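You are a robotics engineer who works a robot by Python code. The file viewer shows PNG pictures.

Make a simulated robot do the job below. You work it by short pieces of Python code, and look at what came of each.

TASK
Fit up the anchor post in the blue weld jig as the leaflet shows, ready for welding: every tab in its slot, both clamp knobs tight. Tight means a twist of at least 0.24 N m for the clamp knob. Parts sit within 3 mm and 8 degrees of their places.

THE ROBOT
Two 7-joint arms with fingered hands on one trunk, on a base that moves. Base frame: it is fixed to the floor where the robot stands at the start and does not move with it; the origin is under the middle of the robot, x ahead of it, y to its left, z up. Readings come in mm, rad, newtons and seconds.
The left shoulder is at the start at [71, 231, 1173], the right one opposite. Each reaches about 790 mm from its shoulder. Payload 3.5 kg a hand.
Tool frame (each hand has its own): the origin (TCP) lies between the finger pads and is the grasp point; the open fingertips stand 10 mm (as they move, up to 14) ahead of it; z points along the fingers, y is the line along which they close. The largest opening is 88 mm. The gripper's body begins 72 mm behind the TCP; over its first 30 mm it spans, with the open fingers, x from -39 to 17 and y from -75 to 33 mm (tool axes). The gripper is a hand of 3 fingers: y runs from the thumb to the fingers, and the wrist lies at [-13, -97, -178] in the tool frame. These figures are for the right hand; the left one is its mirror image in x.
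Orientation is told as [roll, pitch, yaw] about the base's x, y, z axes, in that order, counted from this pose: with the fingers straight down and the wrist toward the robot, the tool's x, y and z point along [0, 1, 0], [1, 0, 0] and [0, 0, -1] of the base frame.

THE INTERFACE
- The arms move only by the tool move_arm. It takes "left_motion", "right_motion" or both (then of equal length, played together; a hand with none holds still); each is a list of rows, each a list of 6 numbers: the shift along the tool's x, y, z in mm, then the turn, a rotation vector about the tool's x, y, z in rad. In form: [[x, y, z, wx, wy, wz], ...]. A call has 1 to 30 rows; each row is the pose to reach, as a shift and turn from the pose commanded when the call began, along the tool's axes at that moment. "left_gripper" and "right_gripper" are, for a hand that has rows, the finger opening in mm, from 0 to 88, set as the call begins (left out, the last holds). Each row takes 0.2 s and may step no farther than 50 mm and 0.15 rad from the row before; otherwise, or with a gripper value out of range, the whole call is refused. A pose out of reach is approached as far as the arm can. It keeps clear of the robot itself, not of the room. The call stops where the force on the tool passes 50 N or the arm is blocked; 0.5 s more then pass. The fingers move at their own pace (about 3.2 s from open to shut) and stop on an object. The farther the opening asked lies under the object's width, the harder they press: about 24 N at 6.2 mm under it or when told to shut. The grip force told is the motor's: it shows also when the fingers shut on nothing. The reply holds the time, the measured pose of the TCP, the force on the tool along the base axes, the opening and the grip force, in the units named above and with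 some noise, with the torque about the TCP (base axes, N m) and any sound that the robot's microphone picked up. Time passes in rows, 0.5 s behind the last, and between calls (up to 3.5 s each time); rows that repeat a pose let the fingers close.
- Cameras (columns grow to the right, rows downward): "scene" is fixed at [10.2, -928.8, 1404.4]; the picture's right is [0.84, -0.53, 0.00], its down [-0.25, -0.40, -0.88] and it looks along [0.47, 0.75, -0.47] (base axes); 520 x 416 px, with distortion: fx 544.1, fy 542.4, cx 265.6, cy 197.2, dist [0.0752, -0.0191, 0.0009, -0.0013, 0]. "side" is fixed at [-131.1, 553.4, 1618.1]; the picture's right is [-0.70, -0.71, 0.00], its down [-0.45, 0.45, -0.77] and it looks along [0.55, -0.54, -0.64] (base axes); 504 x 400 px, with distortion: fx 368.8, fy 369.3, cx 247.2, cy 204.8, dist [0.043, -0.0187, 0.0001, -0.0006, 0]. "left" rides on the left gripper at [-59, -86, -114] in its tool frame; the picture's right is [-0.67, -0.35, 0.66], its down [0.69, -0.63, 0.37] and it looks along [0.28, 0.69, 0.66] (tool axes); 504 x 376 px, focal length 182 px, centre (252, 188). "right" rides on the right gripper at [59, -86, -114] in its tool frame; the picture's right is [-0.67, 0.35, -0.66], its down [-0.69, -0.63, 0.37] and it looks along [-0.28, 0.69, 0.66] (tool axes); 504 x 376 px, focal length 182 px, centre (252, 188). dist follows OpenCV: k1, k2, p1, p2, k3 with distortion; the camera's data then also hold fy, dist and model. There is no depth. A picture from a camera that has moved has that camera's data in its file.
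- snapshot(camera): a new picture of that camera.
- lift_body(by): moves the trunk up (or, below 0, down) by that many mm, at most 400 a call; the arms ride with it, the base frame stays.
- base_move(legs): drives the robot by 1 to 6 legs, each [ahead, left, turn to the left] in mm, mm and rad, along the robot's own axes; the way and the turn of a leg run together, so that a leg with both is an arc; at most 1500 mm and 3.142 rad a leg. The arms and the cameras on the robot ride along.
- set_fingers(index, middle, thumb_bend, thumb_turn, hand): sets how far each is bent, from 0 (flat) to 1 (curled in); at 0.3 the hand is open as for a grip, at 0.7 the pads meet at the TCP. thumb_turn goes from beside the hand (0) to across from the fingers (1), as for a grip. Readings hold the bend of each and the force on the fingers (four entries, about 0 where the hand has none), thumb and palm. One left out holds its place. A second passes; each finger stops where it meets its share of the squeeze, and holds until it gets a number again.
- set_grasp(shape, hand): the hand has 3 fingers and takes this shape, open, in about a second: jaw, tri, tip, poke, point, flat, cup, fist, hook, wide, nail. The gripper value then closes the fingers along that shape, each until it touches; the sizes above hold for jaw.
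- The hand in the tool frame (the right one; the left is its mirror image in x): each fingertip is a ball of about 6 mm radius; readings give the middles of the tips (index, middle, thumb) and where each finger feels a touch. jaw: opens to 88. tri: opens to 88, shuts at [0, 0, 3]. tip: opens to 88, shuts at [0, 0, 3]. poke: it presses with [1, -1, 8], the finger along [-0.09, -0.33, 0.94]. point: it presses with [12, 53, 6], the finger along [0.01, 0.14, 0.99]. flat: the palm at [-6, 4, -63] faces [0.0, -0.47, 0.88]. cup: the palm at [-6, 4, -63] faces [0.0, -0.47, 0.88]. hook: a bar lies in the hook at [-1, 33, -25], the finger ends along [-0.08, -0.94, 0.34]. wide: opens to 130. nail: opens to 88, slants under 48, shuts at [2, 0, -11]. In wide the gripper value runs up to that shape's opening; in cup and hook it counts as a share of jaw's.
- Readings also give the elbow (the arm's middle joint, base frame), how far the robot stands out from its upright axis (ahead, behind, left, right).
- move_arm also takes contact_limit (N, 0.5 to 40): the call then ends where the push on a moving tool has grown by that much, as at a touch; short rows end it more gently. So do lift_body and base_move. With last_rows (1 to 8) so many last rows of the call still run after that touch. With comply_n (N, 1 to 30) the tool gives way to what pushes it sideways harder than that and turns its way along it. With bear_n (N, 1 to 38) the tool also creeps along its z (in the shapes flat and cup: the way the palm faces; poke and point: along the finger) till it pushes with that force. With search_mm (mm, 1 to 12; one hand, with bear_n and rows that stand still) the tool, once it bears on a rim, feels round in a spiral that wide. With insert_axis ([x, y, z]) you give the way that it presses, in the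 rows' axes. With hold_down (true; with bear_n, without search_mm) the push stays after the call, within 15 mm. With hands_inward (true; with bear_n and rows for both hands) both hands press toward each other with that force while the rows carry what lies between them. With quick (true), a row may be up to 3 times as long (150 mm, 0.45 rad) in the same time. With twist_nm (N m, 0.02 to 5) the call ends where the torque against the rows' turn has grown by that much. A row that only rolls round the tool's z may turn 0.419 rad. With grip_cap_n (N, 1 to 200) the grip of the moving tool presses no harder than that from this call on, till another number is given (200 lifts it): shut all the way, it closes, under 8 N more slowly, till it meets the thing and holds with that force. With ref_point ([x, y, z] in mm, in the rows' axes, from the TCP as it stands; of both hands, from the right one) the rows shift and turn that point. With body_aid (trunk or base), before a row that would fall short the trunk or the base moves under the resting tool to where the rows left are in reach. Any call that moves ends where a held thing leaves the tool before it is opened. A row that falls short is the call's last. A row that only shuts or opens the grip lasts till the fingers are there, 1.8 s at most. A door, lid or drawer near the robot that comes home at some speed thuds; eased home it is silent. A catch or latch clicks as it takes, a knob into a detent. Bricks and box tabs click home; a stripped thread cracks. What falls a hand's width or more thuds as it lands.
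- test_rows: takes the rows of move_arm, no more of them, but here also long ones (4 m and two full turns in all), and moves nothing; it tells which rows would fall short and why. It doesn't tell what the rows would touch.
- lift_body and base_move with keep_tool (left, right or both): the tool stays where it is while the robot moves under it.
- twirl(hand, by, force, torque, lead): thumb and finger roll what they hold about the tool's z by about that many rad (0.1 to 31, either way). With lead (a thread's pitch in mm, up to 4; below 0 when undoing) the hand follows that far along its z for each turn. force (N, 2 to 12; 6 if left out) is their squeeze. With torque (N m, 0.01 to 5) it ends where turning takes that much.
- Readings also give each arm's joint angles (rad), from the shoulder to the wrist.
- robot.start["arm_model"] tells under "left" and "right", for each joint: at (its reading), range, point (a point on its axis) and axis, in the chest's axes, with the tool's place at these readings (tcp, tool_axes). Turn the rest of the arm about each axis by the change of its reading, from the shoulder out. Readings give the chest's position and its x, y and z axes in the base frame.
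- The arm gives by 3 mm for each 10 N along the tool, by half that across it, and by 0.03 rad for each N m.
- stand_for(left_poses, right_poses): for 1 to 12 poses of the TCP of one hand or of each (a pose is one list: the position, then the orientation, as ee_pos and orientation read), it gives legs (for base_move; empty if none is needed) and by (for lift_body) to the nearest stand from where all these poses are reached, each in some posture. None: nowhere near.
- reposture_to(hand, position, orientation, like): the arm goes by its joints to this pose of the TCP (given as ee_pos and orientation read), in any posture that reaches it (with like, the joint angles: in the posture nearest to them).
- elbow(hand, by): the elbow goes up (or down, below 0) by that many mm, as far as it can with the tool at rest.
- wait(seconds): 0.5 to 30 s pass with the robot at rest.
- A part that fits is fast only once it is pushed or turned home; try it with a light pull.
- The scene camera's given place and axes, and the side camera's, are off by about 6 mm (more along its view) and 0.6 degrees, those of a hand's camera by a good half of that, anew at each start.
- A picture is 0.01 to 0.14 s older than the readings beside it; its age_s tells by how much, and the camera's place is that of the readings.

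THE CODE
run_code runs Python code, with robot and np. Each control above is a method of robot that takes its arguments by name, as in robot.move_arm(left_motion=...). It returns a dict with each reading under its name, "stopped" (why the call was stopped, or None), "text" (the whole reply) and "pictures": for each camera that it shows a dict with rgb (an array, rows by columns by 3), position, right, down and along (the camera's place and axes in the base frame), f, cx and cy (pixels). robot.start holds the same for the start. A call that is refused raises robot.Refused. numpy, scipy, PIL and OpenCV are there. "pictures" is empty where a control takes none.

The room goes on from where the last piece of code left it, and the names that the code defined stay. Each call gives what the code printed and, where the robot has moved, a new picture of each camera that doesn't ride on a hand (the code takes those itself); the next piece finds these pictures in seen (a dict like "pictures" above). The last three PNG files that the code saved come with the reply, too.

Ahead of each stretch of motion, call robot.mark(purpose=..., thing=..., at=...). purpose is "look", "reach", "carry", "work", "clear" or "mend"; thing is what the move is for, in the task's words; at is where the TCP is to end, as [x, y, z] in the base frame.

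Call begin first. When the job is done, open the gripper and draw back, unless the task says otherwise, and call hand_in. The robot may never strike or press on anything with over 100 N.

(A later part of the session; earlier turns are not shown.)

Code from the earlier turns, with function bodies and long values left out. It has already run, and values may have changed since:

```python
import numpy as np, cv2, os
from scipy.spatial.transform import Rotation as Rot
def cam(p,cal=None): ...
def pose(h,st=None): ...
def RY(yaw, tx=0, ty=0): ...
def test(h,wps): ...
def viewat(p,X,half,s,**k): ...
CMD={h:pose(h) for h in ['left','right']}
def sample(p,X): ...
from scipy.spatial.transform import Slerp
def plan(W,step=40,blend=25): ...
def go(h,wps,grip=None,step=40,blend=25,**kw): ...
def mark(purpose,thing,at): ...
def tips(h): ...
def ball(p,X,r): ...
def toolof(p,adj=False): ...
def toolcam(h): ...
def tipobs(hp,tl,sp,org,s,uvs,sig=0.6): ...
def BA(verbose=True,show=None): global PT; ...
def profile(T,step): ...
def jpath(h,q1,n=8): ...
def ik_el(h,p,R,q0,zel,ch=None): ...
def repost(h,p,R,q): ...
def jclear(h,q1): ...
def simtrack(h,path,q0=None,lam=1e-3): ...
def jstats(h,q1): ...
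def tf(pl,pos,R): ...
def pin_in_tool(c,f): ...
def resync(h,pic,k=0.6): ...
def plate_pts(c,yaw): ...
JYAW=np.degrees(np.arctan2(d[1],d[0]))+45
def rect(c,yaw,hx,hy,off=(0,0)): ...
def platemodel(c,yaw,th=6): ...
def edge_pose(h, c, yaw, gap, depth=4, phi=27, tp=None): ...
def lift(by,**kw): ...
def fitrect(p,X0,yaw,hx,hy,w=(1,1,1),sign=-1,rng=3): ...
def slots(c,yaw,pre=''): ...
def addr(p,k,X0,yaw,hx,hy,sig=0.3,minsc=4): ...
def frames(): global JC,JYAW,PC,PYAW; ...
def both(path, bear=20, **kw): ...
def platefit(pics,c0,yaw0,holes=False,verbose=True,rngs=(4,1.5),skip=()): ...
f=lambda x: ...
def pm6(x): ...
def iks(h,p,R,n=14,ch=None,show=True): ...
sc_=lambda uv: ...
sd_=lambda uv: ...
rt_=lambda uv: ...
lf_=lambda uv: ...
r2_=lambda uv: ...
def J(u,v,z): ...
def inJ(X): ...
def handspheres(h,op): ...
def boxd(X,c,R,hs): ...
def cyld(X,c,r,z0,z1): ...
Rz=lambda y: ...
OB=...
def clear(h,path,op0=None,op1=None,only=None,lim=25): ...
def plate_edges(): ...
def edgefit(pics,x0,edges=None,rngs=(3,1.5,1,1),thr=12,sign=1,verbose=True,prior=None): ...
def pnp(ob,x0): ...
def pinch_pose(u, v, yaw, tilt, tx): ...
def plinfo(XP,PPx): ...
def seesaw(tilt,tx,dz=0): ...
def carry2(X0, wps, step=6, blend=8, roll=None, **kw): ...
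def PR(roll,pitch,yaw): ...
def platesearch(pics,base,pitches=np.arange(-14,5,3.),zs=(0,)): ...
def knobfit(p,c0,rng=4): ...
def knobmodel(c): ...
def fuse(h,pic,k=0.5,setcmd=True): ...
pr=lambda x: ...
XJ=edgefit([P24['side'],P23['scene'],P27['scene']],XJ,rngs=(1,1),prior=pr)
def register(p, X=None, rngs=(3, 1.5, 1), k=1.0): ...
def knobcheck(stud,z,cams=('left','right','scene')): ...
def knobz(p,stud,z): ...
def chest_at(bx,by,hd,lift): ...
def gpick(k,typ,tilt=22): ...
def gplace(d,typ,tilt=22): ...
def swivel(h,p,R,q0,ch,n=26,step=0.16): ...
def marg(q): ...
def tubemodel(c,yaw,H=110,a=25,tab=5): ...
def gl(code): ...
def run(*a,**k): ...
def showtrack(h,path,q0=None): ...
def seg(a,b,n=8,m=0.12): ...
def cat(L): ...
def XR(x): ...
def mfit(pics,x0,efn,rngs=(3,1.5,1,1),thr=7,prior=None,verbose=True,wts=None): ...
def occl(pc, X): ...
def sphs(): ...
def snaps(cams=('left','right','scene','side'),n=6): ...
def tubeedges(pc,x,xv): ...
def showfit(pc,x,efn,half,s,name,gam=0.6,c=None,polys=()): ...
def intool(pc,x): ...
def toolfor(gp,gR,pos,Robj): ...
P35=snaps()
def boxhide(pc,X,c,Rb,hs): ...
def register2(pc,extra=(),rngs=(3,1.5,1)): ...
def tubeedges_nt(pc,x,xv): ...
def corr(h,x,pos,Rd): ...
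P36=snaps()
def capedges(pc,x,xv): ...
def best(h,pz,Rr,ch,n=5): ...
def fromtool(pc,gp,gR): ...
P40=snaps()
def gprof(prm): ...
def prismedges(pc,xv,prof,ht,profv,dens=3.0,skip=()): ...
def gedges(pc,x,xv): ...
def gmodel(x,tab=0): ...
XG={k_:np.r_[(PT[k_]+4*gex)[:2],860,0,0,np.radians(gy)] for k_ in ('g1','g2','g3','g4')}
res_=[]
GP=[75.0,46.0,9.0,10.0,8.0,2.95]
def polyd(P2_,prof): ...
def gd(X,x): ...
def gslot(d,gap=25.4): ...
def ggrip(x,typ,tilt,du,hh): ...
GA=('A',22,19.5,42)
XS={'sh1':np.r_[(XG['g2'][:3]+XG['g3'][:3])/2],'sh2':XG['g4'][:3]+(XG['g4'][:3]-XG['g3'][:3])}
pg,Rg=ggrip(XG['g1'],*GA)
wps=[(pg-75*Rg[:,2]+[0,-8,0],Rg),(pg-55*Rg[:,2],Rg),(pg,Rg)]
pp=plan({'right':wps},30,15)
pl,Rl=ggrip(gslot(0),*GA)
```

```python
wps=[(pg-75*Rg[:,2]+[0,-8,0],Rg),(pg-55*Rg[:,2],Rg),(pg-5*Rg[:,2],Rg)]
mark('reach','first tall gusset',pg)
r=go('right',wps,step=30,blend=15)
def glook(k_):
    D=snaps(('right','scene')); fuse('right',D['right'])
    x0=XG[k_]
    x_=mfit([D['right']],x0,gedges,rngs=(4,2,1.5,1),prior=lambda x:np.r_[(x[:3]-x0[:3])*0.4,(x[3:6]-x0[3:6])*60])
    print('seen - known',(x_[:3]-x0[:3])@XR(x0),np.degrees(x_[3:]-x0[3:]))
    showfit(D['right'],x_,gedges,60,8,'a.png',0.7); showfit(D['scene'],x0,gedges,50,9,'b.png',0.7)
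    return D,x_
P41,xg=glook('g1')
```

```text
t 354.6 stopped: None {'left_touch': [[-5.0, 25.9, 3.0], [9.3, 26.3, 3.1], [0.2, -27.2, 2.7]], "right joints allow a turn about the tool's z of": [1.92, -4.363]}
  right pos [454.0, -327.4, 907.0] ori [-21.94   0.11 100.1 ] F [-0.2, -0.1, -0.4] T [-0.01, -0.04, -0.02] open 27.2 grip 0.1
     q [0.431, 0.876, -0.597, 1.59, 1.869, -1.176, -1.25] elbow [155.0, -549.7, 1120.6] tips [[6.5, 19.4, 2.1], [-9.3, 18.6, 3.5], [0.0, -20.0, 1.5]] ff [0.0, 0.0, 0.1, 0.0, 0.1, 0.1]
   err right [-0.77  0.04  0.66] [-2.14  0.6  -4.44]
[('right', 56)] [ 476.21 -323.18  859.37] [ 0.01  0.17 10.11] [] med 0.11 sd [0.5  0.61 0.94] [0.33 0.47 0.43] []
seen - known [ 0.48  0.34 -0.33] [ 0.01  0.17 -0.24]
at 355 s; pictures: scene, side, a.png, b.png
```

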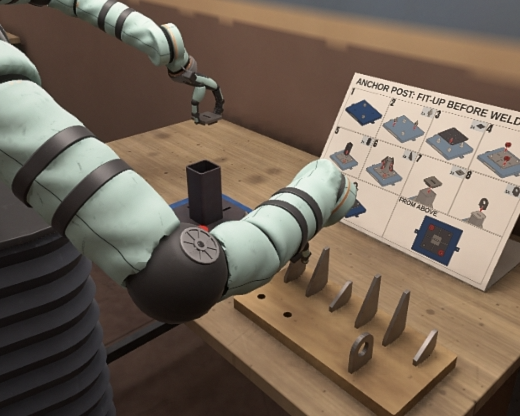

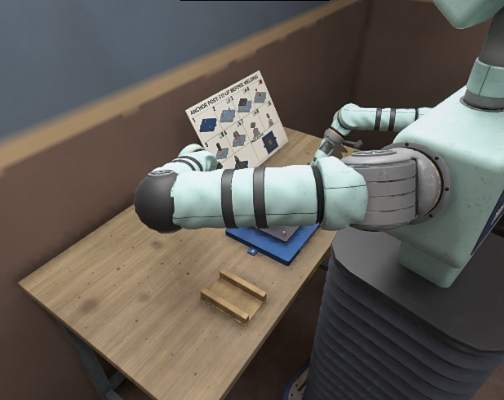

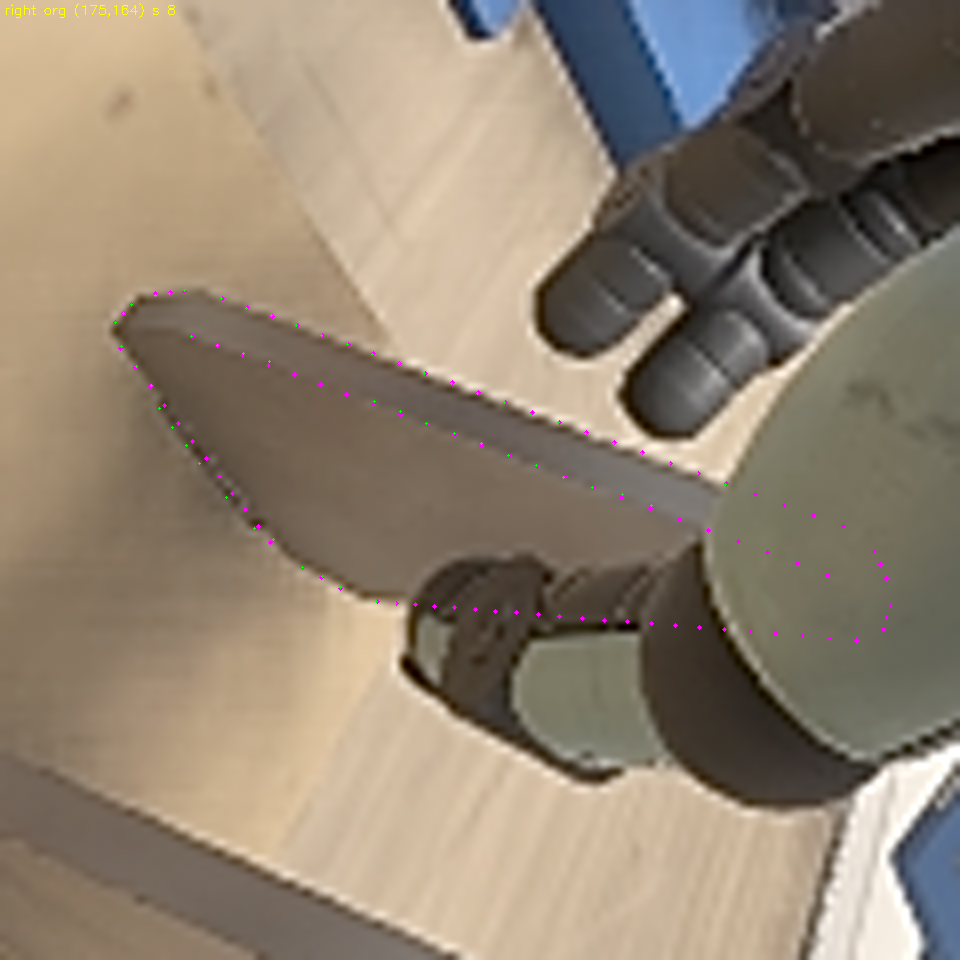

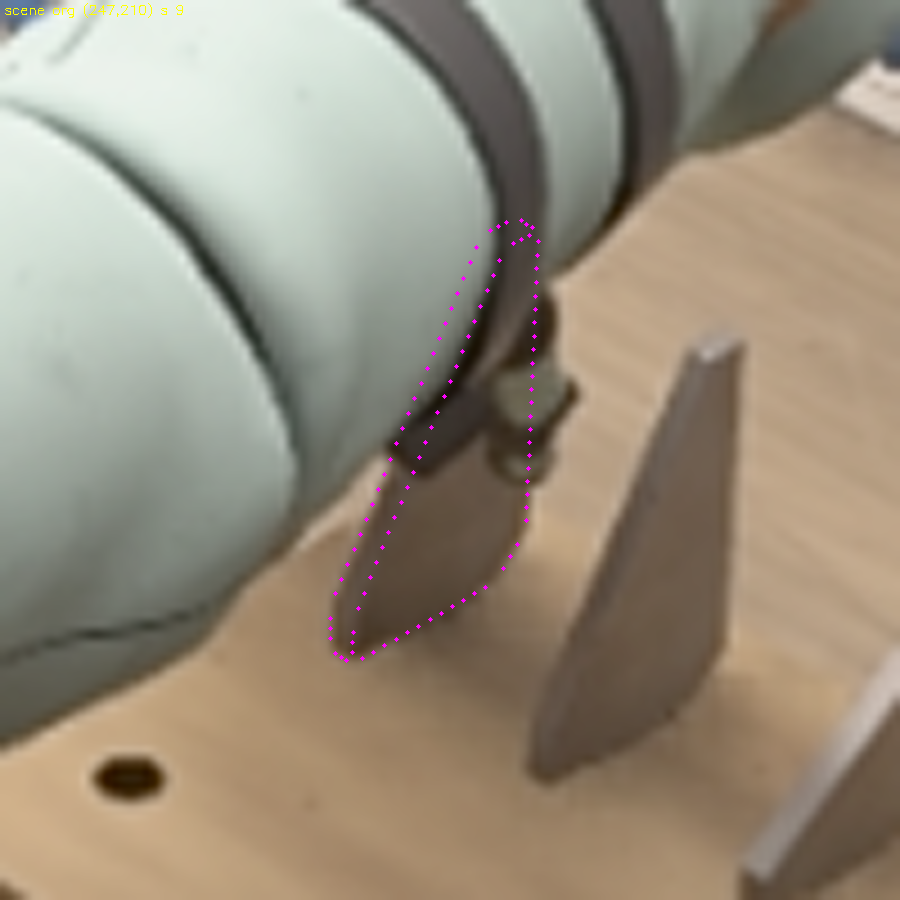

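```python
def gclose(xg,G_):
    pg,Rg=ggrip(np.r_[xg[:3],0,0,np.radians(10.3)],*G_); pa,Ra=CMD['right']
    r=run({'right':[((pa+2*pg)/3,Rg)]+[(pg,Rg)]*4},{'right':0},grip_cap_n=15)
    print(r.get('right_touch'))
    D=snaps(('right','scene')); fuse('right',D['right'],setcmd=False)
    x_=mfit([D['right']],xg,gedges,rngs=(4,2,1.5,1),prior=lambda x:np.r_[(x[:3]-xg[:3])*0.4,(x[3:6]-xg[3:6])*20])
    gp,gR=intool(D['right'],x_); print('TCP in gusset',-gR.T@gp,np.degrees(Rot.from_matrix(ggrip(np.zeros(6),*G_)[1]@gR).as_rotvec()))
    showfit(D['right'],x_,gedges,60,8,'a.png',0.7)
    return D,x_,gp,gR
P42,xg,gp,gR=gclose(xg,GA)
```

```text
t 356.2 stopped: None {'left_mean force': [0.02, 0.22, -1.43], 'left_touch': [[-5.1, 26.2, 3.6], [8.8, 26.1, 4.4], [-0.4, -28.4, 3.4]], 'right_mean force': [-0.32, 0.23, -0.07], 'right_touch': [[4.9, 1.2, 3.4], [-9.0, 0.3, 2.9], [0.1, -5.6, 3.3]], "right joints allow a turn about the tool's z of": [1.92, -4.363]}
  right pos [457.0, -328.2, 901.7] ori [-21.89   0.11 100.61] F [-0.7, 0.1, 0.6] T [-0.02, 0.0, 0.01] open 1.1 grip 14.8
     q [0.438, 0.862, -0.6, 1.56, 1.876, -1.183, -1.274] elbow [160.0, -543.4, 1118.3] tips [[4.5, 4.9, 3.5], [-9.7, 5.5, 2.9], [-0.3, -10.6, 2.9]] ff [2.1, 2.2, 0.0, 0.0, 4.0, 0.0]
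   err right [-0.02 -1.54  0.33] [-2.32  1.58  5.43]
[[4.9, 1.2, 3.4], [-9.0, 0.3, 2.9], [0.1, -5.6, 3.3]]
[('right', 51)] [ 476.73 -324.02  859.21] [1.62 1.18 9.76] [] med 0.19 sd [0.82 0.76 1.05] [1.11 1.86 0.83] []
TCP in gusset [-20.79   1.55  42.25] [ 1.73  1.06 -0.85]
at 356 s; pictures: scene, side, a.png
```

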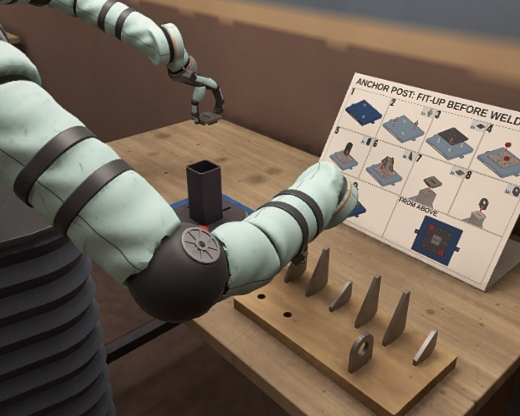

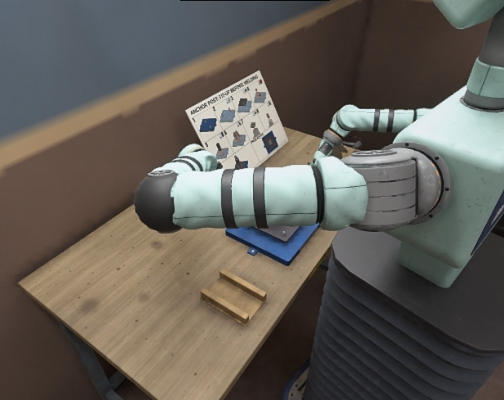

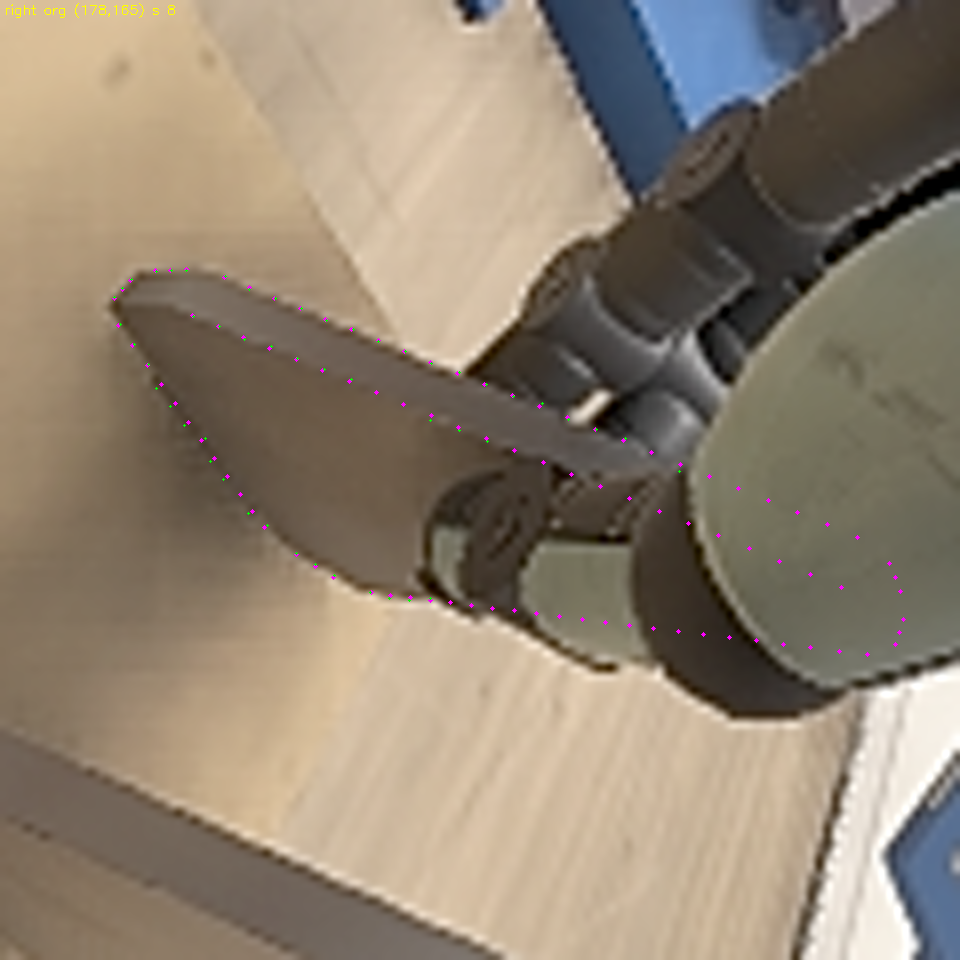

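```python
pa,Ra=CMD['right']
pl,Rl=toolfor(gp,gR,gslot(0)[:3],XR(gslot(0)))
mark('carry','first tall gusset',pl)
r=run({'right':[(pa+[0,0,dz],Ra) for dz in (0.3,1,2)]},grip_cap_n=40)
print(r.get('right_touch'))
P43=snaps(('right','scene')); fuse('right',P43['right'],setcmd=False)
x0=fromtool(P43['right'],gp,gR)
xg=mfit([P43['right']],x0,gedges,rngs=(3,2,1.5,1),prior=lambda x:np.r_[(x[:3]-x0[:3])*0.4,(x[3:6]-x0[3:6])*20])
showfit(P43['right'],xg,gedges,60,8,'a.png',0.7)
```

```text
t 357.0 stopped: None {'left_touch': [[-4.8, 25.8, 2.7], [9.6, 25.8, 3.6], [0.8, -28.2, 2.8]], 'right_touch': [[4.7, 2.6, 2.7], [-8.8, 1.7, 3.1], [0.2, -3.4, 3.6]], "right joints allow a turn about the tool's z of": [1.92, -4.363]}
  right pos [458.4, -328.3, 903.1] ori [-21.89   0.11 100.61] F [0.2, 0.0, -1.0] T [0.0, 0.0, 0.01] open 0.0 grip 24.1
     q [0.44, 0.862, -0.6, 1.56, 1.878, -1.185, -1.272] elbow [156.9, -544.3, 1116.5] tips [[4.7, 4.6, 2.6], [-9.5, 3.8, 3.0], [1.4, -7.5, 2.1]] ff [12.7, 9.5, 0.1, 0.0, 22.3, 0.0]
   err right [ 1.38 -1.64 -0.27] [-2.32  1.58  5.43]
[[4.7, 2.6, 2.7], [-8.8, 1.7, 3.1], [0.2, -3.4, 3.6]]
[('right', 55)] [ 476.84 -325.62  860.7 ] [1.28 0.51 3.87] [] med 0.12 sd [0.68 0.64 0.94] [0.87 1.32 0.86] []
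at 357 s; pictures: scene, side, a.png
```

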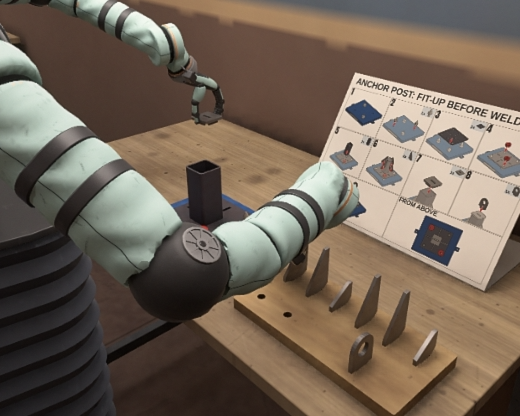

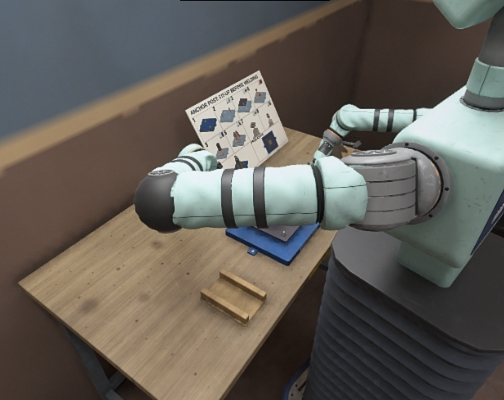

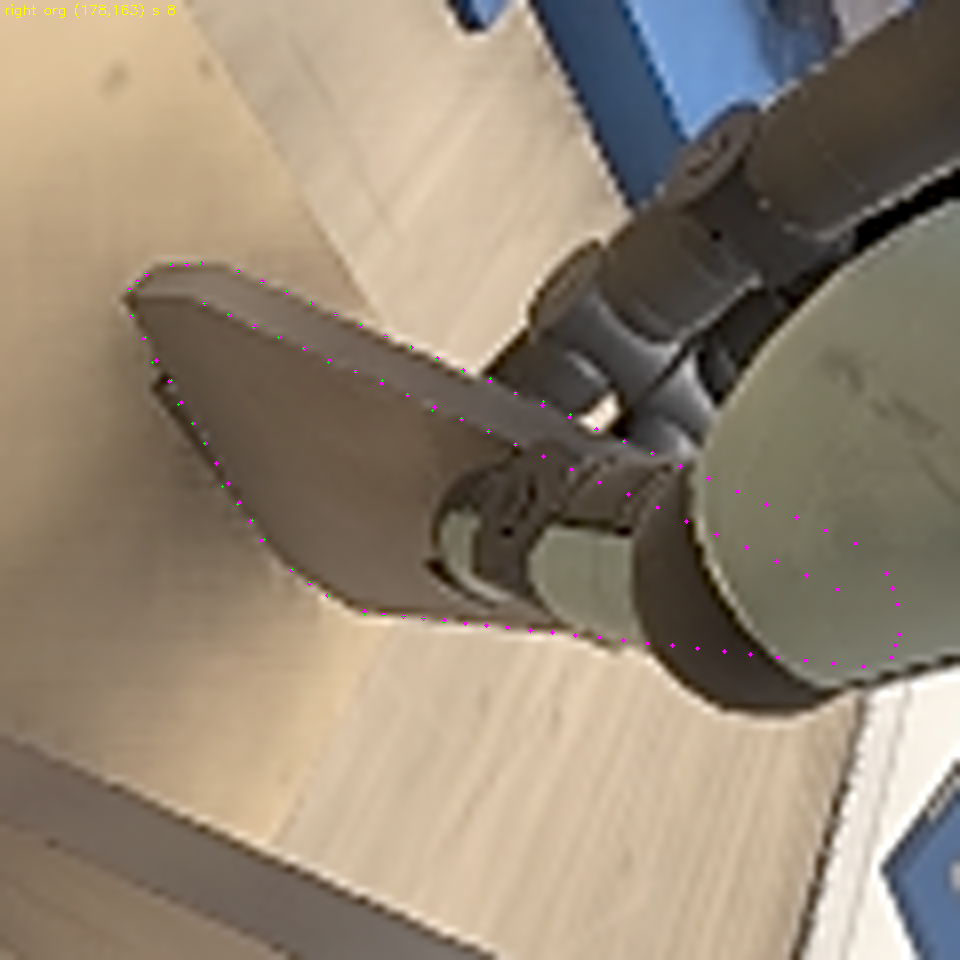

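```python
gp,gR=intool(P43['right'],xg)
def gpts():
    prof=np.array([[0,8],[0,75],[-9,75],[-46,10],[-46,0],[-35.5,-6],[-15.5,-6],[-8,0],[0,8]],float)
    P_=np.vstack([np.linspace(prof[i],prof[i+1],8) for i in range(len(prof)-1)])
    return np.vstack([np.c_[P_[:,0],np.full(len(P_),s),P_[:,1]] for s in (3,-3)])
def heldclear(path,gp,gR,pts,lim=25):
    res={}
    for i,(pz,Rr) in enumerate(path):
        X=(pts@gR.T+gp)@Rr.T+pz
        for k_,f_ in OB.items():
            d_=f_(X).min()
            if k_ not in res or d_<res[k_][0]: res[k_]=(round(float(d_),1),i)
    print('held',{k_:v_ for k_,v_ in res.items() if v_[0]<lim})
def atslot(d,off,gp,gR,dyaw=0):
    x=gslot(d); return toolfor(gp,gR,x[:3]+XR(x)@np.array(off,float),Rz(dyaw)@XR(x))
OB.pop('g1',None)
pa,Ra=CMD['right']
wps=[(pa+[0,0,35],Ra),atslot(0,(-18,-85,42),gp,gR),atslot(0,(-10,-10,35),gp,gR),atslot(0,(-3,0,11),gp,gR)]
pp=plan({'right':wps},30,15); pp['right']=[(pa+[0,0,3],Ra)]+pp['right']
clear('right',pp['right'],0,0); heldclear(pp['right'],gp,gR,gpts()); run(pp,dry=True); qe=showtrack('right',pp['right'])
```

```text
right {'g2': (20.3, 0, [-1.0, -21.0, -26.0]), 'tube': (7.9, 14, [-10.0, 4.0, 3.0])}
held {'table': (18.3, 0), 'jig': (23.0, 14), 'st1': (12.9, 10), 'plate': (4.5, 14), 'tube': (3.4, 14)}
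15 rows every row is in reach
right fingertips at the last pose, as now bent (base frame): [[352.0, -100.0, 926.0], [366.0, -97.0, 932.0], [359.0, -111.0, 929.0]]
[ 457. -327.  906.] [ 0.44  0.86 -0.6   1.56  1.88 -1.18 -1.27] [ 159. -544. 1119.]
[ 457. -327.  912.] [ 0.44  0.87 -0.59  1.57  1.89 -1.19 -1.26] [ 160. -546. 1122.]
[ 456. -325.  931.] [ 0.46  0.91 -0.59  1.62  1.9  -1.2  -1.21] [ 161. -552. 1130.]
[ 445. -309.  941.] [ 0.45  0.92 -0.61  1.71  1.86 -1.19 -1.13] [ 160. -555. 1133.]
[ 429. -287.  945.] [ 0.45  0.92 -0.63  1.8   1.8  -1.18 -1.05] [ 159. -554. 1131.]
[ 413. -265.  949.] [ 0.45  0.91 -0.66  1.88  1.73 -1.17 -0.97] [ 159. -552. 1128.]
[ 397. -242.  953.] [ 0.45  0.89 -0.69  1.95  1.66 -1.18 -0.88] [ 161. -548. 1124.]
[ 381. -220.  957.] [ 0.46  0.87 -0.73  2.01  1.6  -1.19 -0.8 ] [ 164. -542. 1119.]
[ 365. -198.  961.] [ 0.48  0.83 -0.76  2.07  1.53 -1.21 -0.71] [ 169. -533. 1114.]
[ 357. -172.  961.] [ 0.5   0.77 -0.8   2.08  1.46 -1.24 -0.63] [ 178. -518. 1104.]
[ 355. -145.  958.] [ 0.53  0.69 -0.84  2.06  1.4  -1.26 -0.56] [ 188. -497. 1094.]
[ 354. -119.  953.] [ 0.55  0.62 -0.88  2.03  1.34 -1.28 -0.51] [ 196. -476. 1085.]
[ 356. -107.  942.] [ 0.55  0.57 -0.9   1.98  1.31 -1.26 -0.53] [ 197. -464. 1078.]
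[ 357. -104.  934.] [ 0.54  0.55 -0.9   1.95  1.29 -1.24 -0.55] [ 195. -460. 1075.]
[ 358. -103.  931.] [ 0.54  0.55 -0.9   1.94  1.29 -1.24 -0.55] [ 195. -458. 1074.]
at 357 s; pictures: scene, side
```

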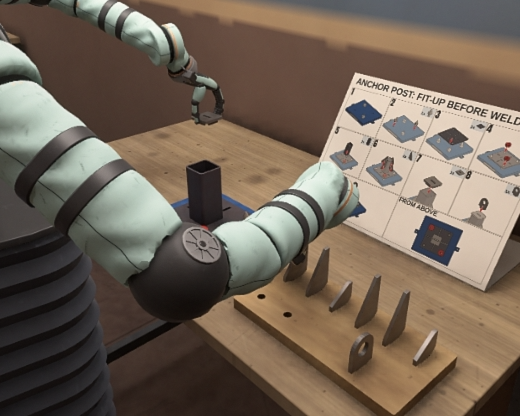

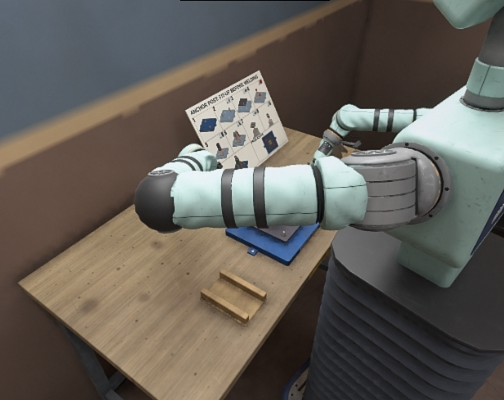

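```python
r=run({'right':[(pa+[0,0,dz],Ra) for dz in (3,9,18,27,32)]})
print(r.get('right_touch'))
P44=snaps(('right','scene')); fuse('right',P44['right'],setcmd=False)
x0=fromtool(P44['right'],gp,gR)
def gedges_nb(pc,x,xv):
    Q_,T_=gedges(pc,x,xv); Qv,_=gedges(pc,xv,xv); ok=~((Qv[:,2]<0.5)&(Qv[:,0]<-13)&(Qv[:,0]>-38)); return Q_[ok],T_[ok]
xg=mfit([P44['right']],x0,gedges_nb,rngs=(3,2,1.5,1),prior=lambda x:np.r_[(x[:3]-x0[:3])*0.3,(x[3:6]-x0[3:6])*10])
viewat(P44['right'],xg[:3]+[-20,0,15],45,11,polys=gmodel(xg,5),name='a.png',gam=0.7)
viewat(P44['scene'],xg[:3]+[-20,0,15],45,11,polys=gmodel(xg,5)+gmodel(XG['g2']),name='b.png',gam=0.7)
```

```text
t 358.3 stopped: None {'left_touch': [[-5.5, 26.1, 2.8], [8.9, 25.4, 4.3], [0.0, -27.6, 3.4]], 'right_touch': [[5.6, 1.5, 2.2], [-9.4, 0.9, 2.9], [0.8, -3.2, 3.1]], "right joints allow a turn about the tool's z of": [2.094, -4.363]}
  right pos [456.5, -327.3, 934.5] ori [-21.89   0.11 100.5 ] F [0.1, 0.0, -1.7] T [0.04, -0.03, 0.02] open 0.0 grip 24.1
     q [0.464, 0.922, -0.592, 1.642, 1.906, -1.21, -1.185] elbow [161.1, -555.9, 1133.1] tips [[4.7, 4.6, 2.6], [-9.4, 3.7, 4.5], [1.4, -7.5, 2.1]] ff [12.9, 9.4, 0.1, 0.0, 22.3, 0.0]
   err right [-0.52 -0.64 -0.87] [-2.32  1.58  3.43]
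[[5.6, 1.5, 2.2], [-9.4, 0.9, 2.9], [0.8, -3.2, 3.1]]
[('right', 43)] [ 476.   -325.32  893.21] [1.84 0.03 3.32] [] med 0.09 sd [0.78 0.69 1.03] [1.18 1.72 1.06] []
at 358 s; pictures: scene, side, a.png, b.png
```

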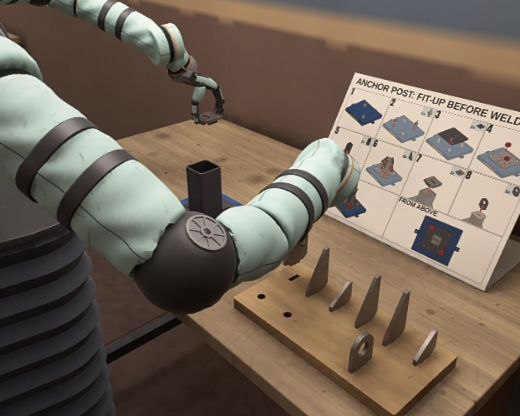

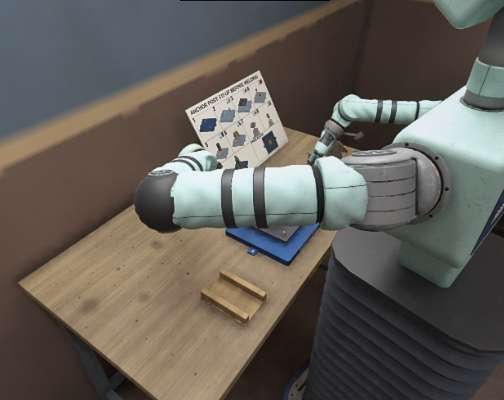

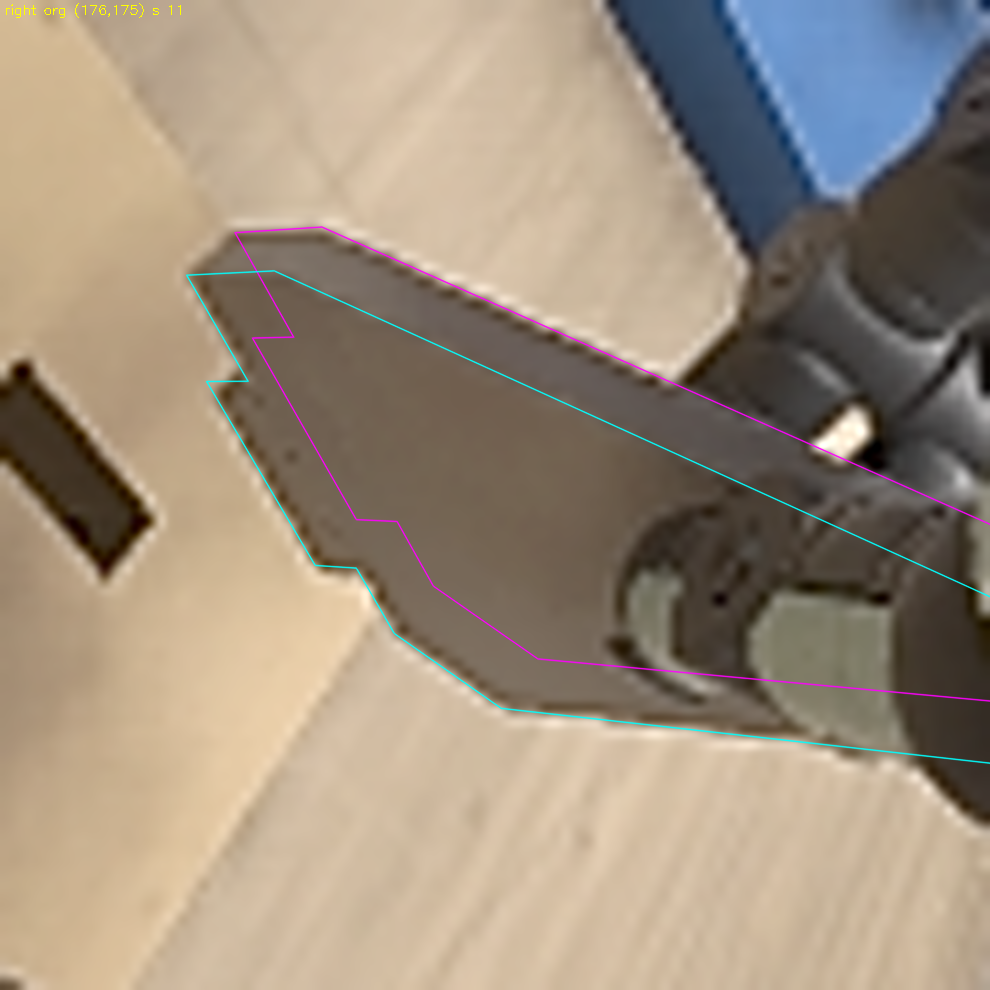

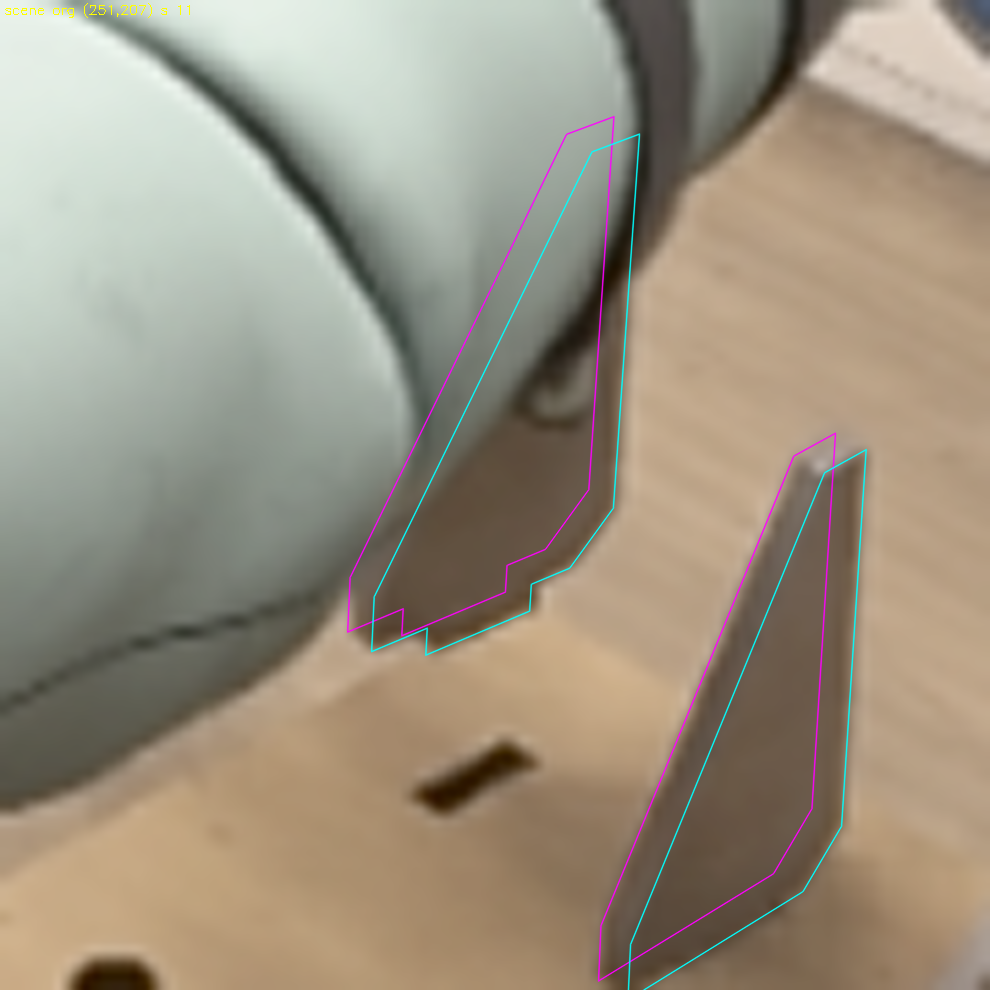

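```python
def gslot(d,gap=25.9): return np.r_[XJ[:3]-gap*Rz(JYAW+d)[:,0],0,0,np.radians(JYAW+d)]
def gedges_t(pc,x,xv):
    Q_,T_=gedges_nb(pc,x,xv); t=XR(xv).T@(cam(pc)[1]-xv[:3]); sy=np.sign(t[1])*2.7
    Q_,T_=cat([(Q_,T_),seg([-33.5,sy,-5],[-16.5,sy,-5],6,0.05),seg([-15,sy,-4],[-15,sy,-1],2,0.2),seg([-35,sy if t[0]>-35 else -sy,-4],[-35,sy if t[0]>-35 else -sy,-1],2 if t[0]>-35 else 0,0.2)])
    if 'zmax' in pc:
        ok=Q_[:,2]<pc['zmax']; return Q_[ok],T_[ok]
    return Q_,T_
def gmodel(x,tab=5):
    prof,ht=gprof(GP)
    if tab: prof=np.vstack([prof[:5],[[-35,0],[-35,-tab],[-15,-tab],[-15,0]],prof[5:]])
    pr_=np.vstack([prof,prof[:1]]); out=[np.c_[pr_[:,0],np.full(len(pr_),s*ht),pr_[:,1]]@XR(x).T+x[:3] for s in (1,-1)]
    return [(out[0],0),(out[1],2)]
P44['scene']['zmax']=14
xg=mfit([P44['right'],P44['scene']],xg,gedges_t,rngs=(1.5,1,1),wts=[1,0.5],prior=lambda x:np.r_[(x[:3]-x0[:3])*0.2,(x[3:6]-x0[3:6])*10])
gp,gR=intool(P44['right'],xg)
wps=[atslot(0,(-18,-85,42),gp,gR),atslot(0,(-10,-10,35),gp,gR),atslot(0,(-3,0,10),gp,gR)]
pp=plan({'right':wps},32,15)
heldclear(pp['right'],gp,gR,gpts())
r=run(pp)
def gmeasure(d,gp,gR,cams=('right',),wp=0.25,wr=15,efn=gedges_t):
    D=snaps(('right','scene','side')); fuse('right',D['right'],setcmd=False)
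    x0=fromtool(D['right'],gp,gR)
    register2(D['right'],[(x0[:3]+XR(x0)@[-23,0,12],XR(x0),(24,4,18)),(x0[:3]+XR(x0)@[-17,0,50],XR(x0),(18,4,25))])
    x0=fromtool(D['right'],gp,gR)
    x_=mfit([D[c] for c in cams],x0,efn,rngs=(2,1.5,1,1),thr=5,prior=lambda x:np.r_[(x[:3]-x0[:3])*wp,(x[3:6]-x0[3:6])*wr])
    greport(d,x_,x0)
    showfit(D['right'],x_,efn,55,9,'a.png',0.7,c=gslot(d)[:3]+XR(gslot(d))@[-20,0,15],polys=pm6(XJ)); showfit(D['scene'],x_,efn,36,13,'b.png',0.6,polys=pm6(XJ))
    return D,x_
def greport(d,*xs):
    xs_=gslot(d)
    for x_ in xs: print('tab - slot',(x_[:3]+XR(x_)@[-25,0,0]-xs_[:3])@XR(xs_)+[25,0,0],'turn',np.degrees(Rot.from_matrix(XR(xs_).T@XR(x_)).as_rotvec()))
P45,xg=gmeasure(0,gp,gR)
```

```text
[('right', 51), ('scene', 22)] [ 475.92 -325.52  893.18] [1.32 0.38 3.43] [] med 0.11 sd [0.65 0.62 0.97] [0.83 1.27 0.83] []
held {'jig': (22.0, 11), 'st1': (13.2, 7), 'plate': (3.5, 11), 'tube': (3.9, 11)}
t 361.8 stopped: None {'left_touch': [[-4.6, 26.7, 3.2], [10.3, 26.5, 4.7], [-0.1, -28.0, 2.7]], 'right_touch': [[6.3, 2.3, 3.0], [-8.2, -0.1, 3.3], [-0.3, -5.6, 2.4]], "right joints allow a turn about the tool's z of": [1.396, -4.887]}
  right pos [356.0, -103.2, 930.1] ori [-22.17   1.32 107.66] F [0.3, 0.3, -1.5] T [-0.02, 0.0, 0.0] open 0.0 grip 23.7
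     q [0.55, 0.56, -0.918, 1.948, 1.293, -1.225, -0.559] elbow [198.0, -461.3, 1074.9] tips [[6.5, 5.3, 3.1], [-8.5, 4.7, 2.7], [1.4, -7.5, 2.1]] ff [13.4, 10.5, 0.1, 0.0, 23.9, 0.1]
   err right [-1.67 -0.84  0.06] [ 2.4  -1.54  3.43]
register right 43 128 [-0.04 -1.69  0.45] [ 0.02 -0.11  0.01]
[('right', 52)] [ 376.16 -102.03  888.65] [-0.04  0.22 10.55] [] med 0.10 sd [0.63 0.69 1.06] [0.78 1.27 0.83] []
tab - slot [-4.25 -2.21 10.76] turn [-0.04  0.22  0.21]
tab - slot [-3.93 -1.82 10.19] turn [ 0.16 -0.23  0.24]
at 362 s; pictures: scene, side, a.png, b.png
```

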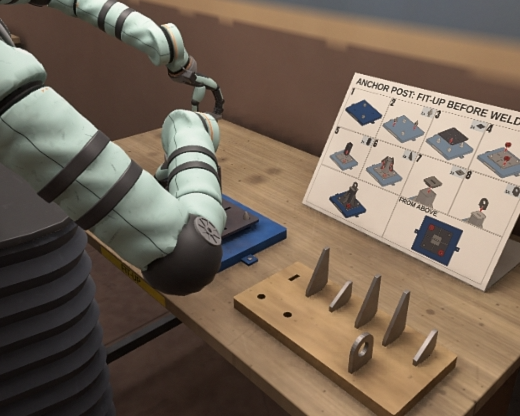

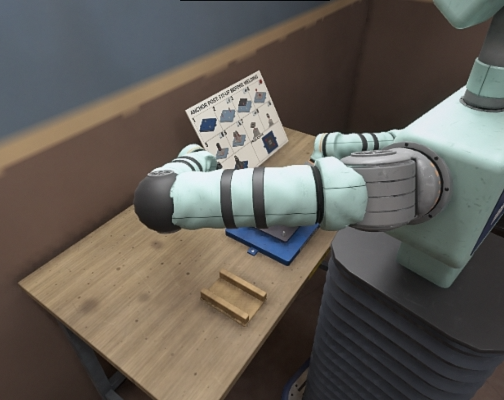

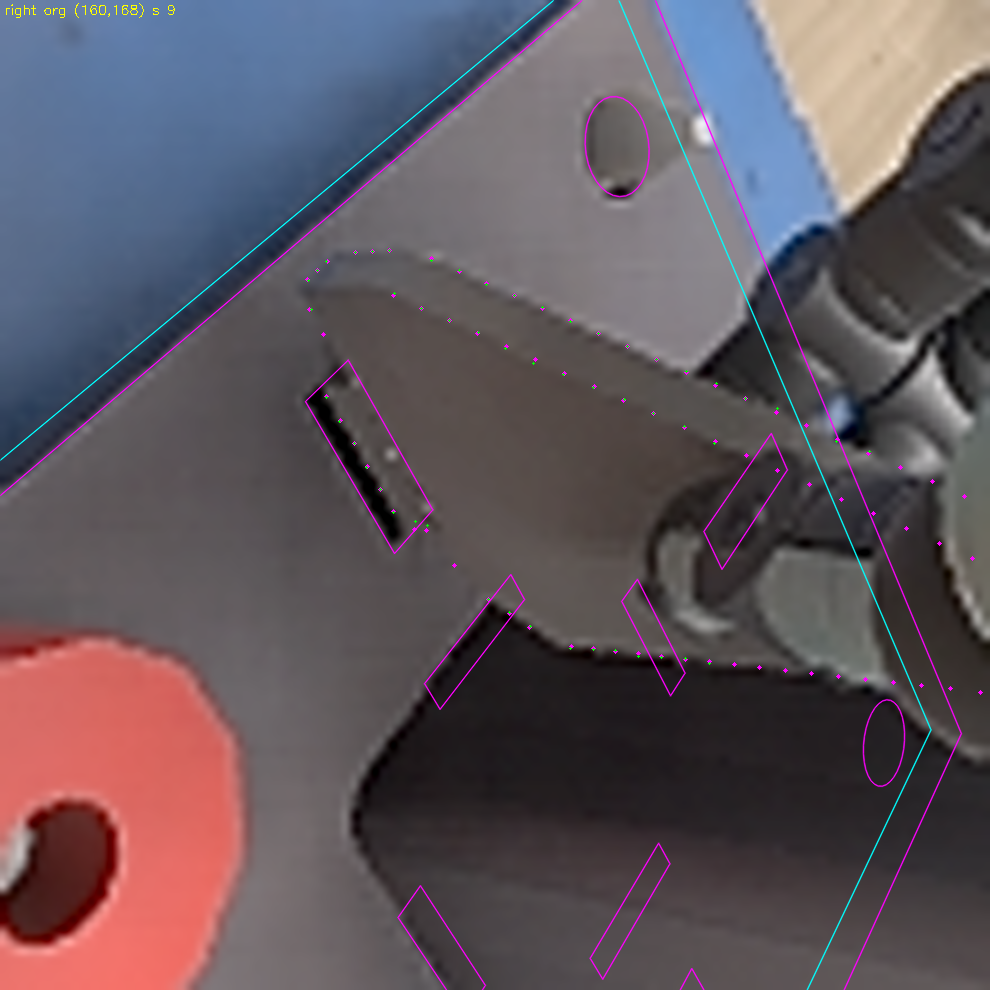

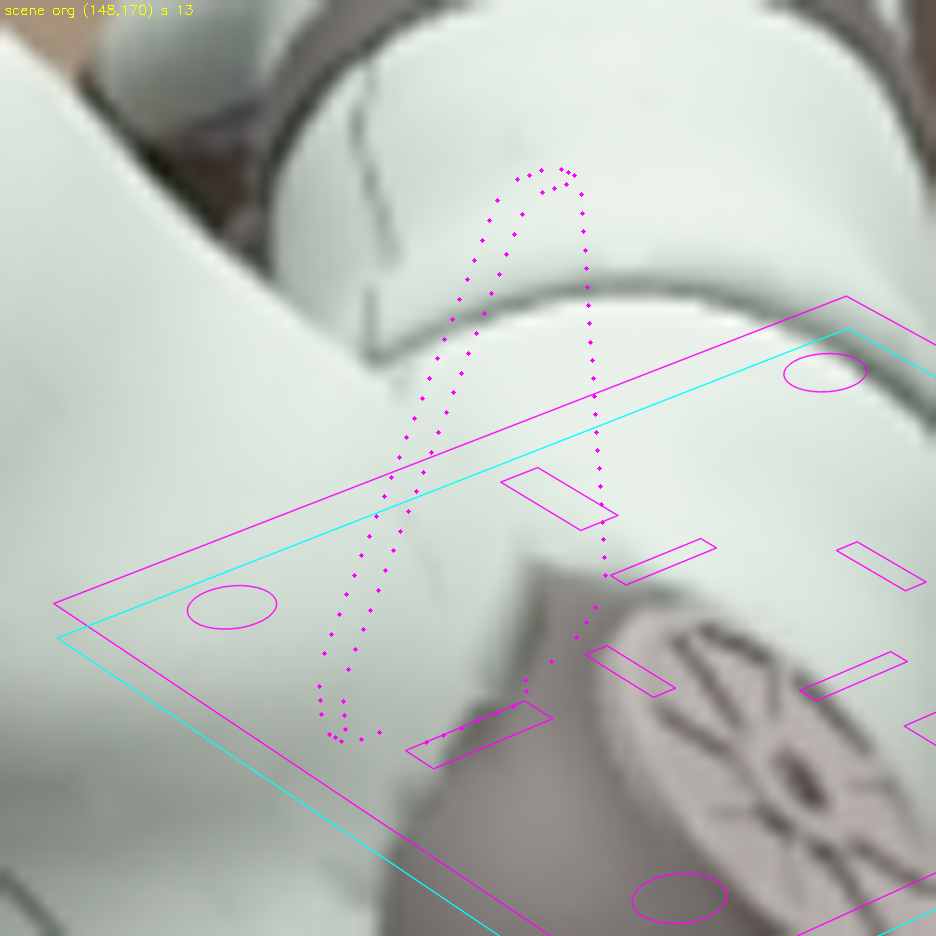

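```python
def gseat(d,xg,lim=5):
    xs_=gslot(d); pe,Re=corr('right',xg,xs_[:3],XR(xs_)); pa,Ra=CMD['right']; top=pe+[0,0,7]
    path=[((pa+top)/2+[0,0,0.3],Slerp([0,1],Rot.from_matrix([Ra,Re]))(0.5).as_matrix())]+[(pe+[0,0,dz],Re) for dz in (7,5.5,4,2.5,1,0,-1,-2,-3)]
    print('expected end',pe+pose('right')[0]-pa)
    return run({'right':path},contact_limit=lim)
xg=(xg+fromtool(P45['right'],gp,gR))/2; gp,gR=intool(P45['right'],xg)
r=gseat(0,xg)
P46,xg=gmeasure(0,gp,gR,efn=gedges_nb)
```

```text
expected end [ 359.67 -100.46  919.62]
t 363.6 stopped: stopped in row 6 (right hand): the force on the tool changed by as much as was asked; the commanded pose now lies on the row's line, as far along as the tool got {'left_touch': [[-4.8, 26.0, 2.7], [9.3, 26.1, 3.7], [1.7, -27.6, 3.3]], 'right_touch': [[5.6, 1.9, 2.8], [-9.6, 0.4, 3.7], [-0.3, -4.6, 3.3]], "right joints allow a turn about the tool's z of": [1.396, -4.887], 'stopped in row 6 (right hand)': "the force on the tool changed by as much as was asked; the commanded pose now lies on the row's line, as far along as the tool got"}
  right pos [360.6, -100.9, 925.0] ori [-22.17   1.32 107.66] F [-1.0, -0.5, 0.1] T [0.04, -0.03, 0.03] open 0.0 grip 24.3
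     q [0.553, 0.546, -0.923, 1.915, 1.29, -1.211, -0.578] elbow [197.1, -455.3, 1074.4] tips [[6.5, 5.3, 3.1], [-9.1, 3.0, 2.8], [-0.2, -7.7, 1.6]] ff [13.6, 11.2, 0.0, 0.0, 24.7, 0.0]
register right 42 128 [ 0.18 -0.55  0.1 ] [ 0.   -0.02 -0.01]
[('right', 47)] [380.22 -98.89 884.02] [ 0.5  -0.39 10.71] [] med 0.10 sd [0.66 0.75 1.11] [1.   1.42 0.85] []
tab - slot [0.31 0.08 5.86] turn [ 0.51 -0.39  0.37]
tab - slot [0.32 0.35 5.38] turn [0.08 0.07 0.18]
at 364 s; pictures: scene, side, a.png, b.png
```

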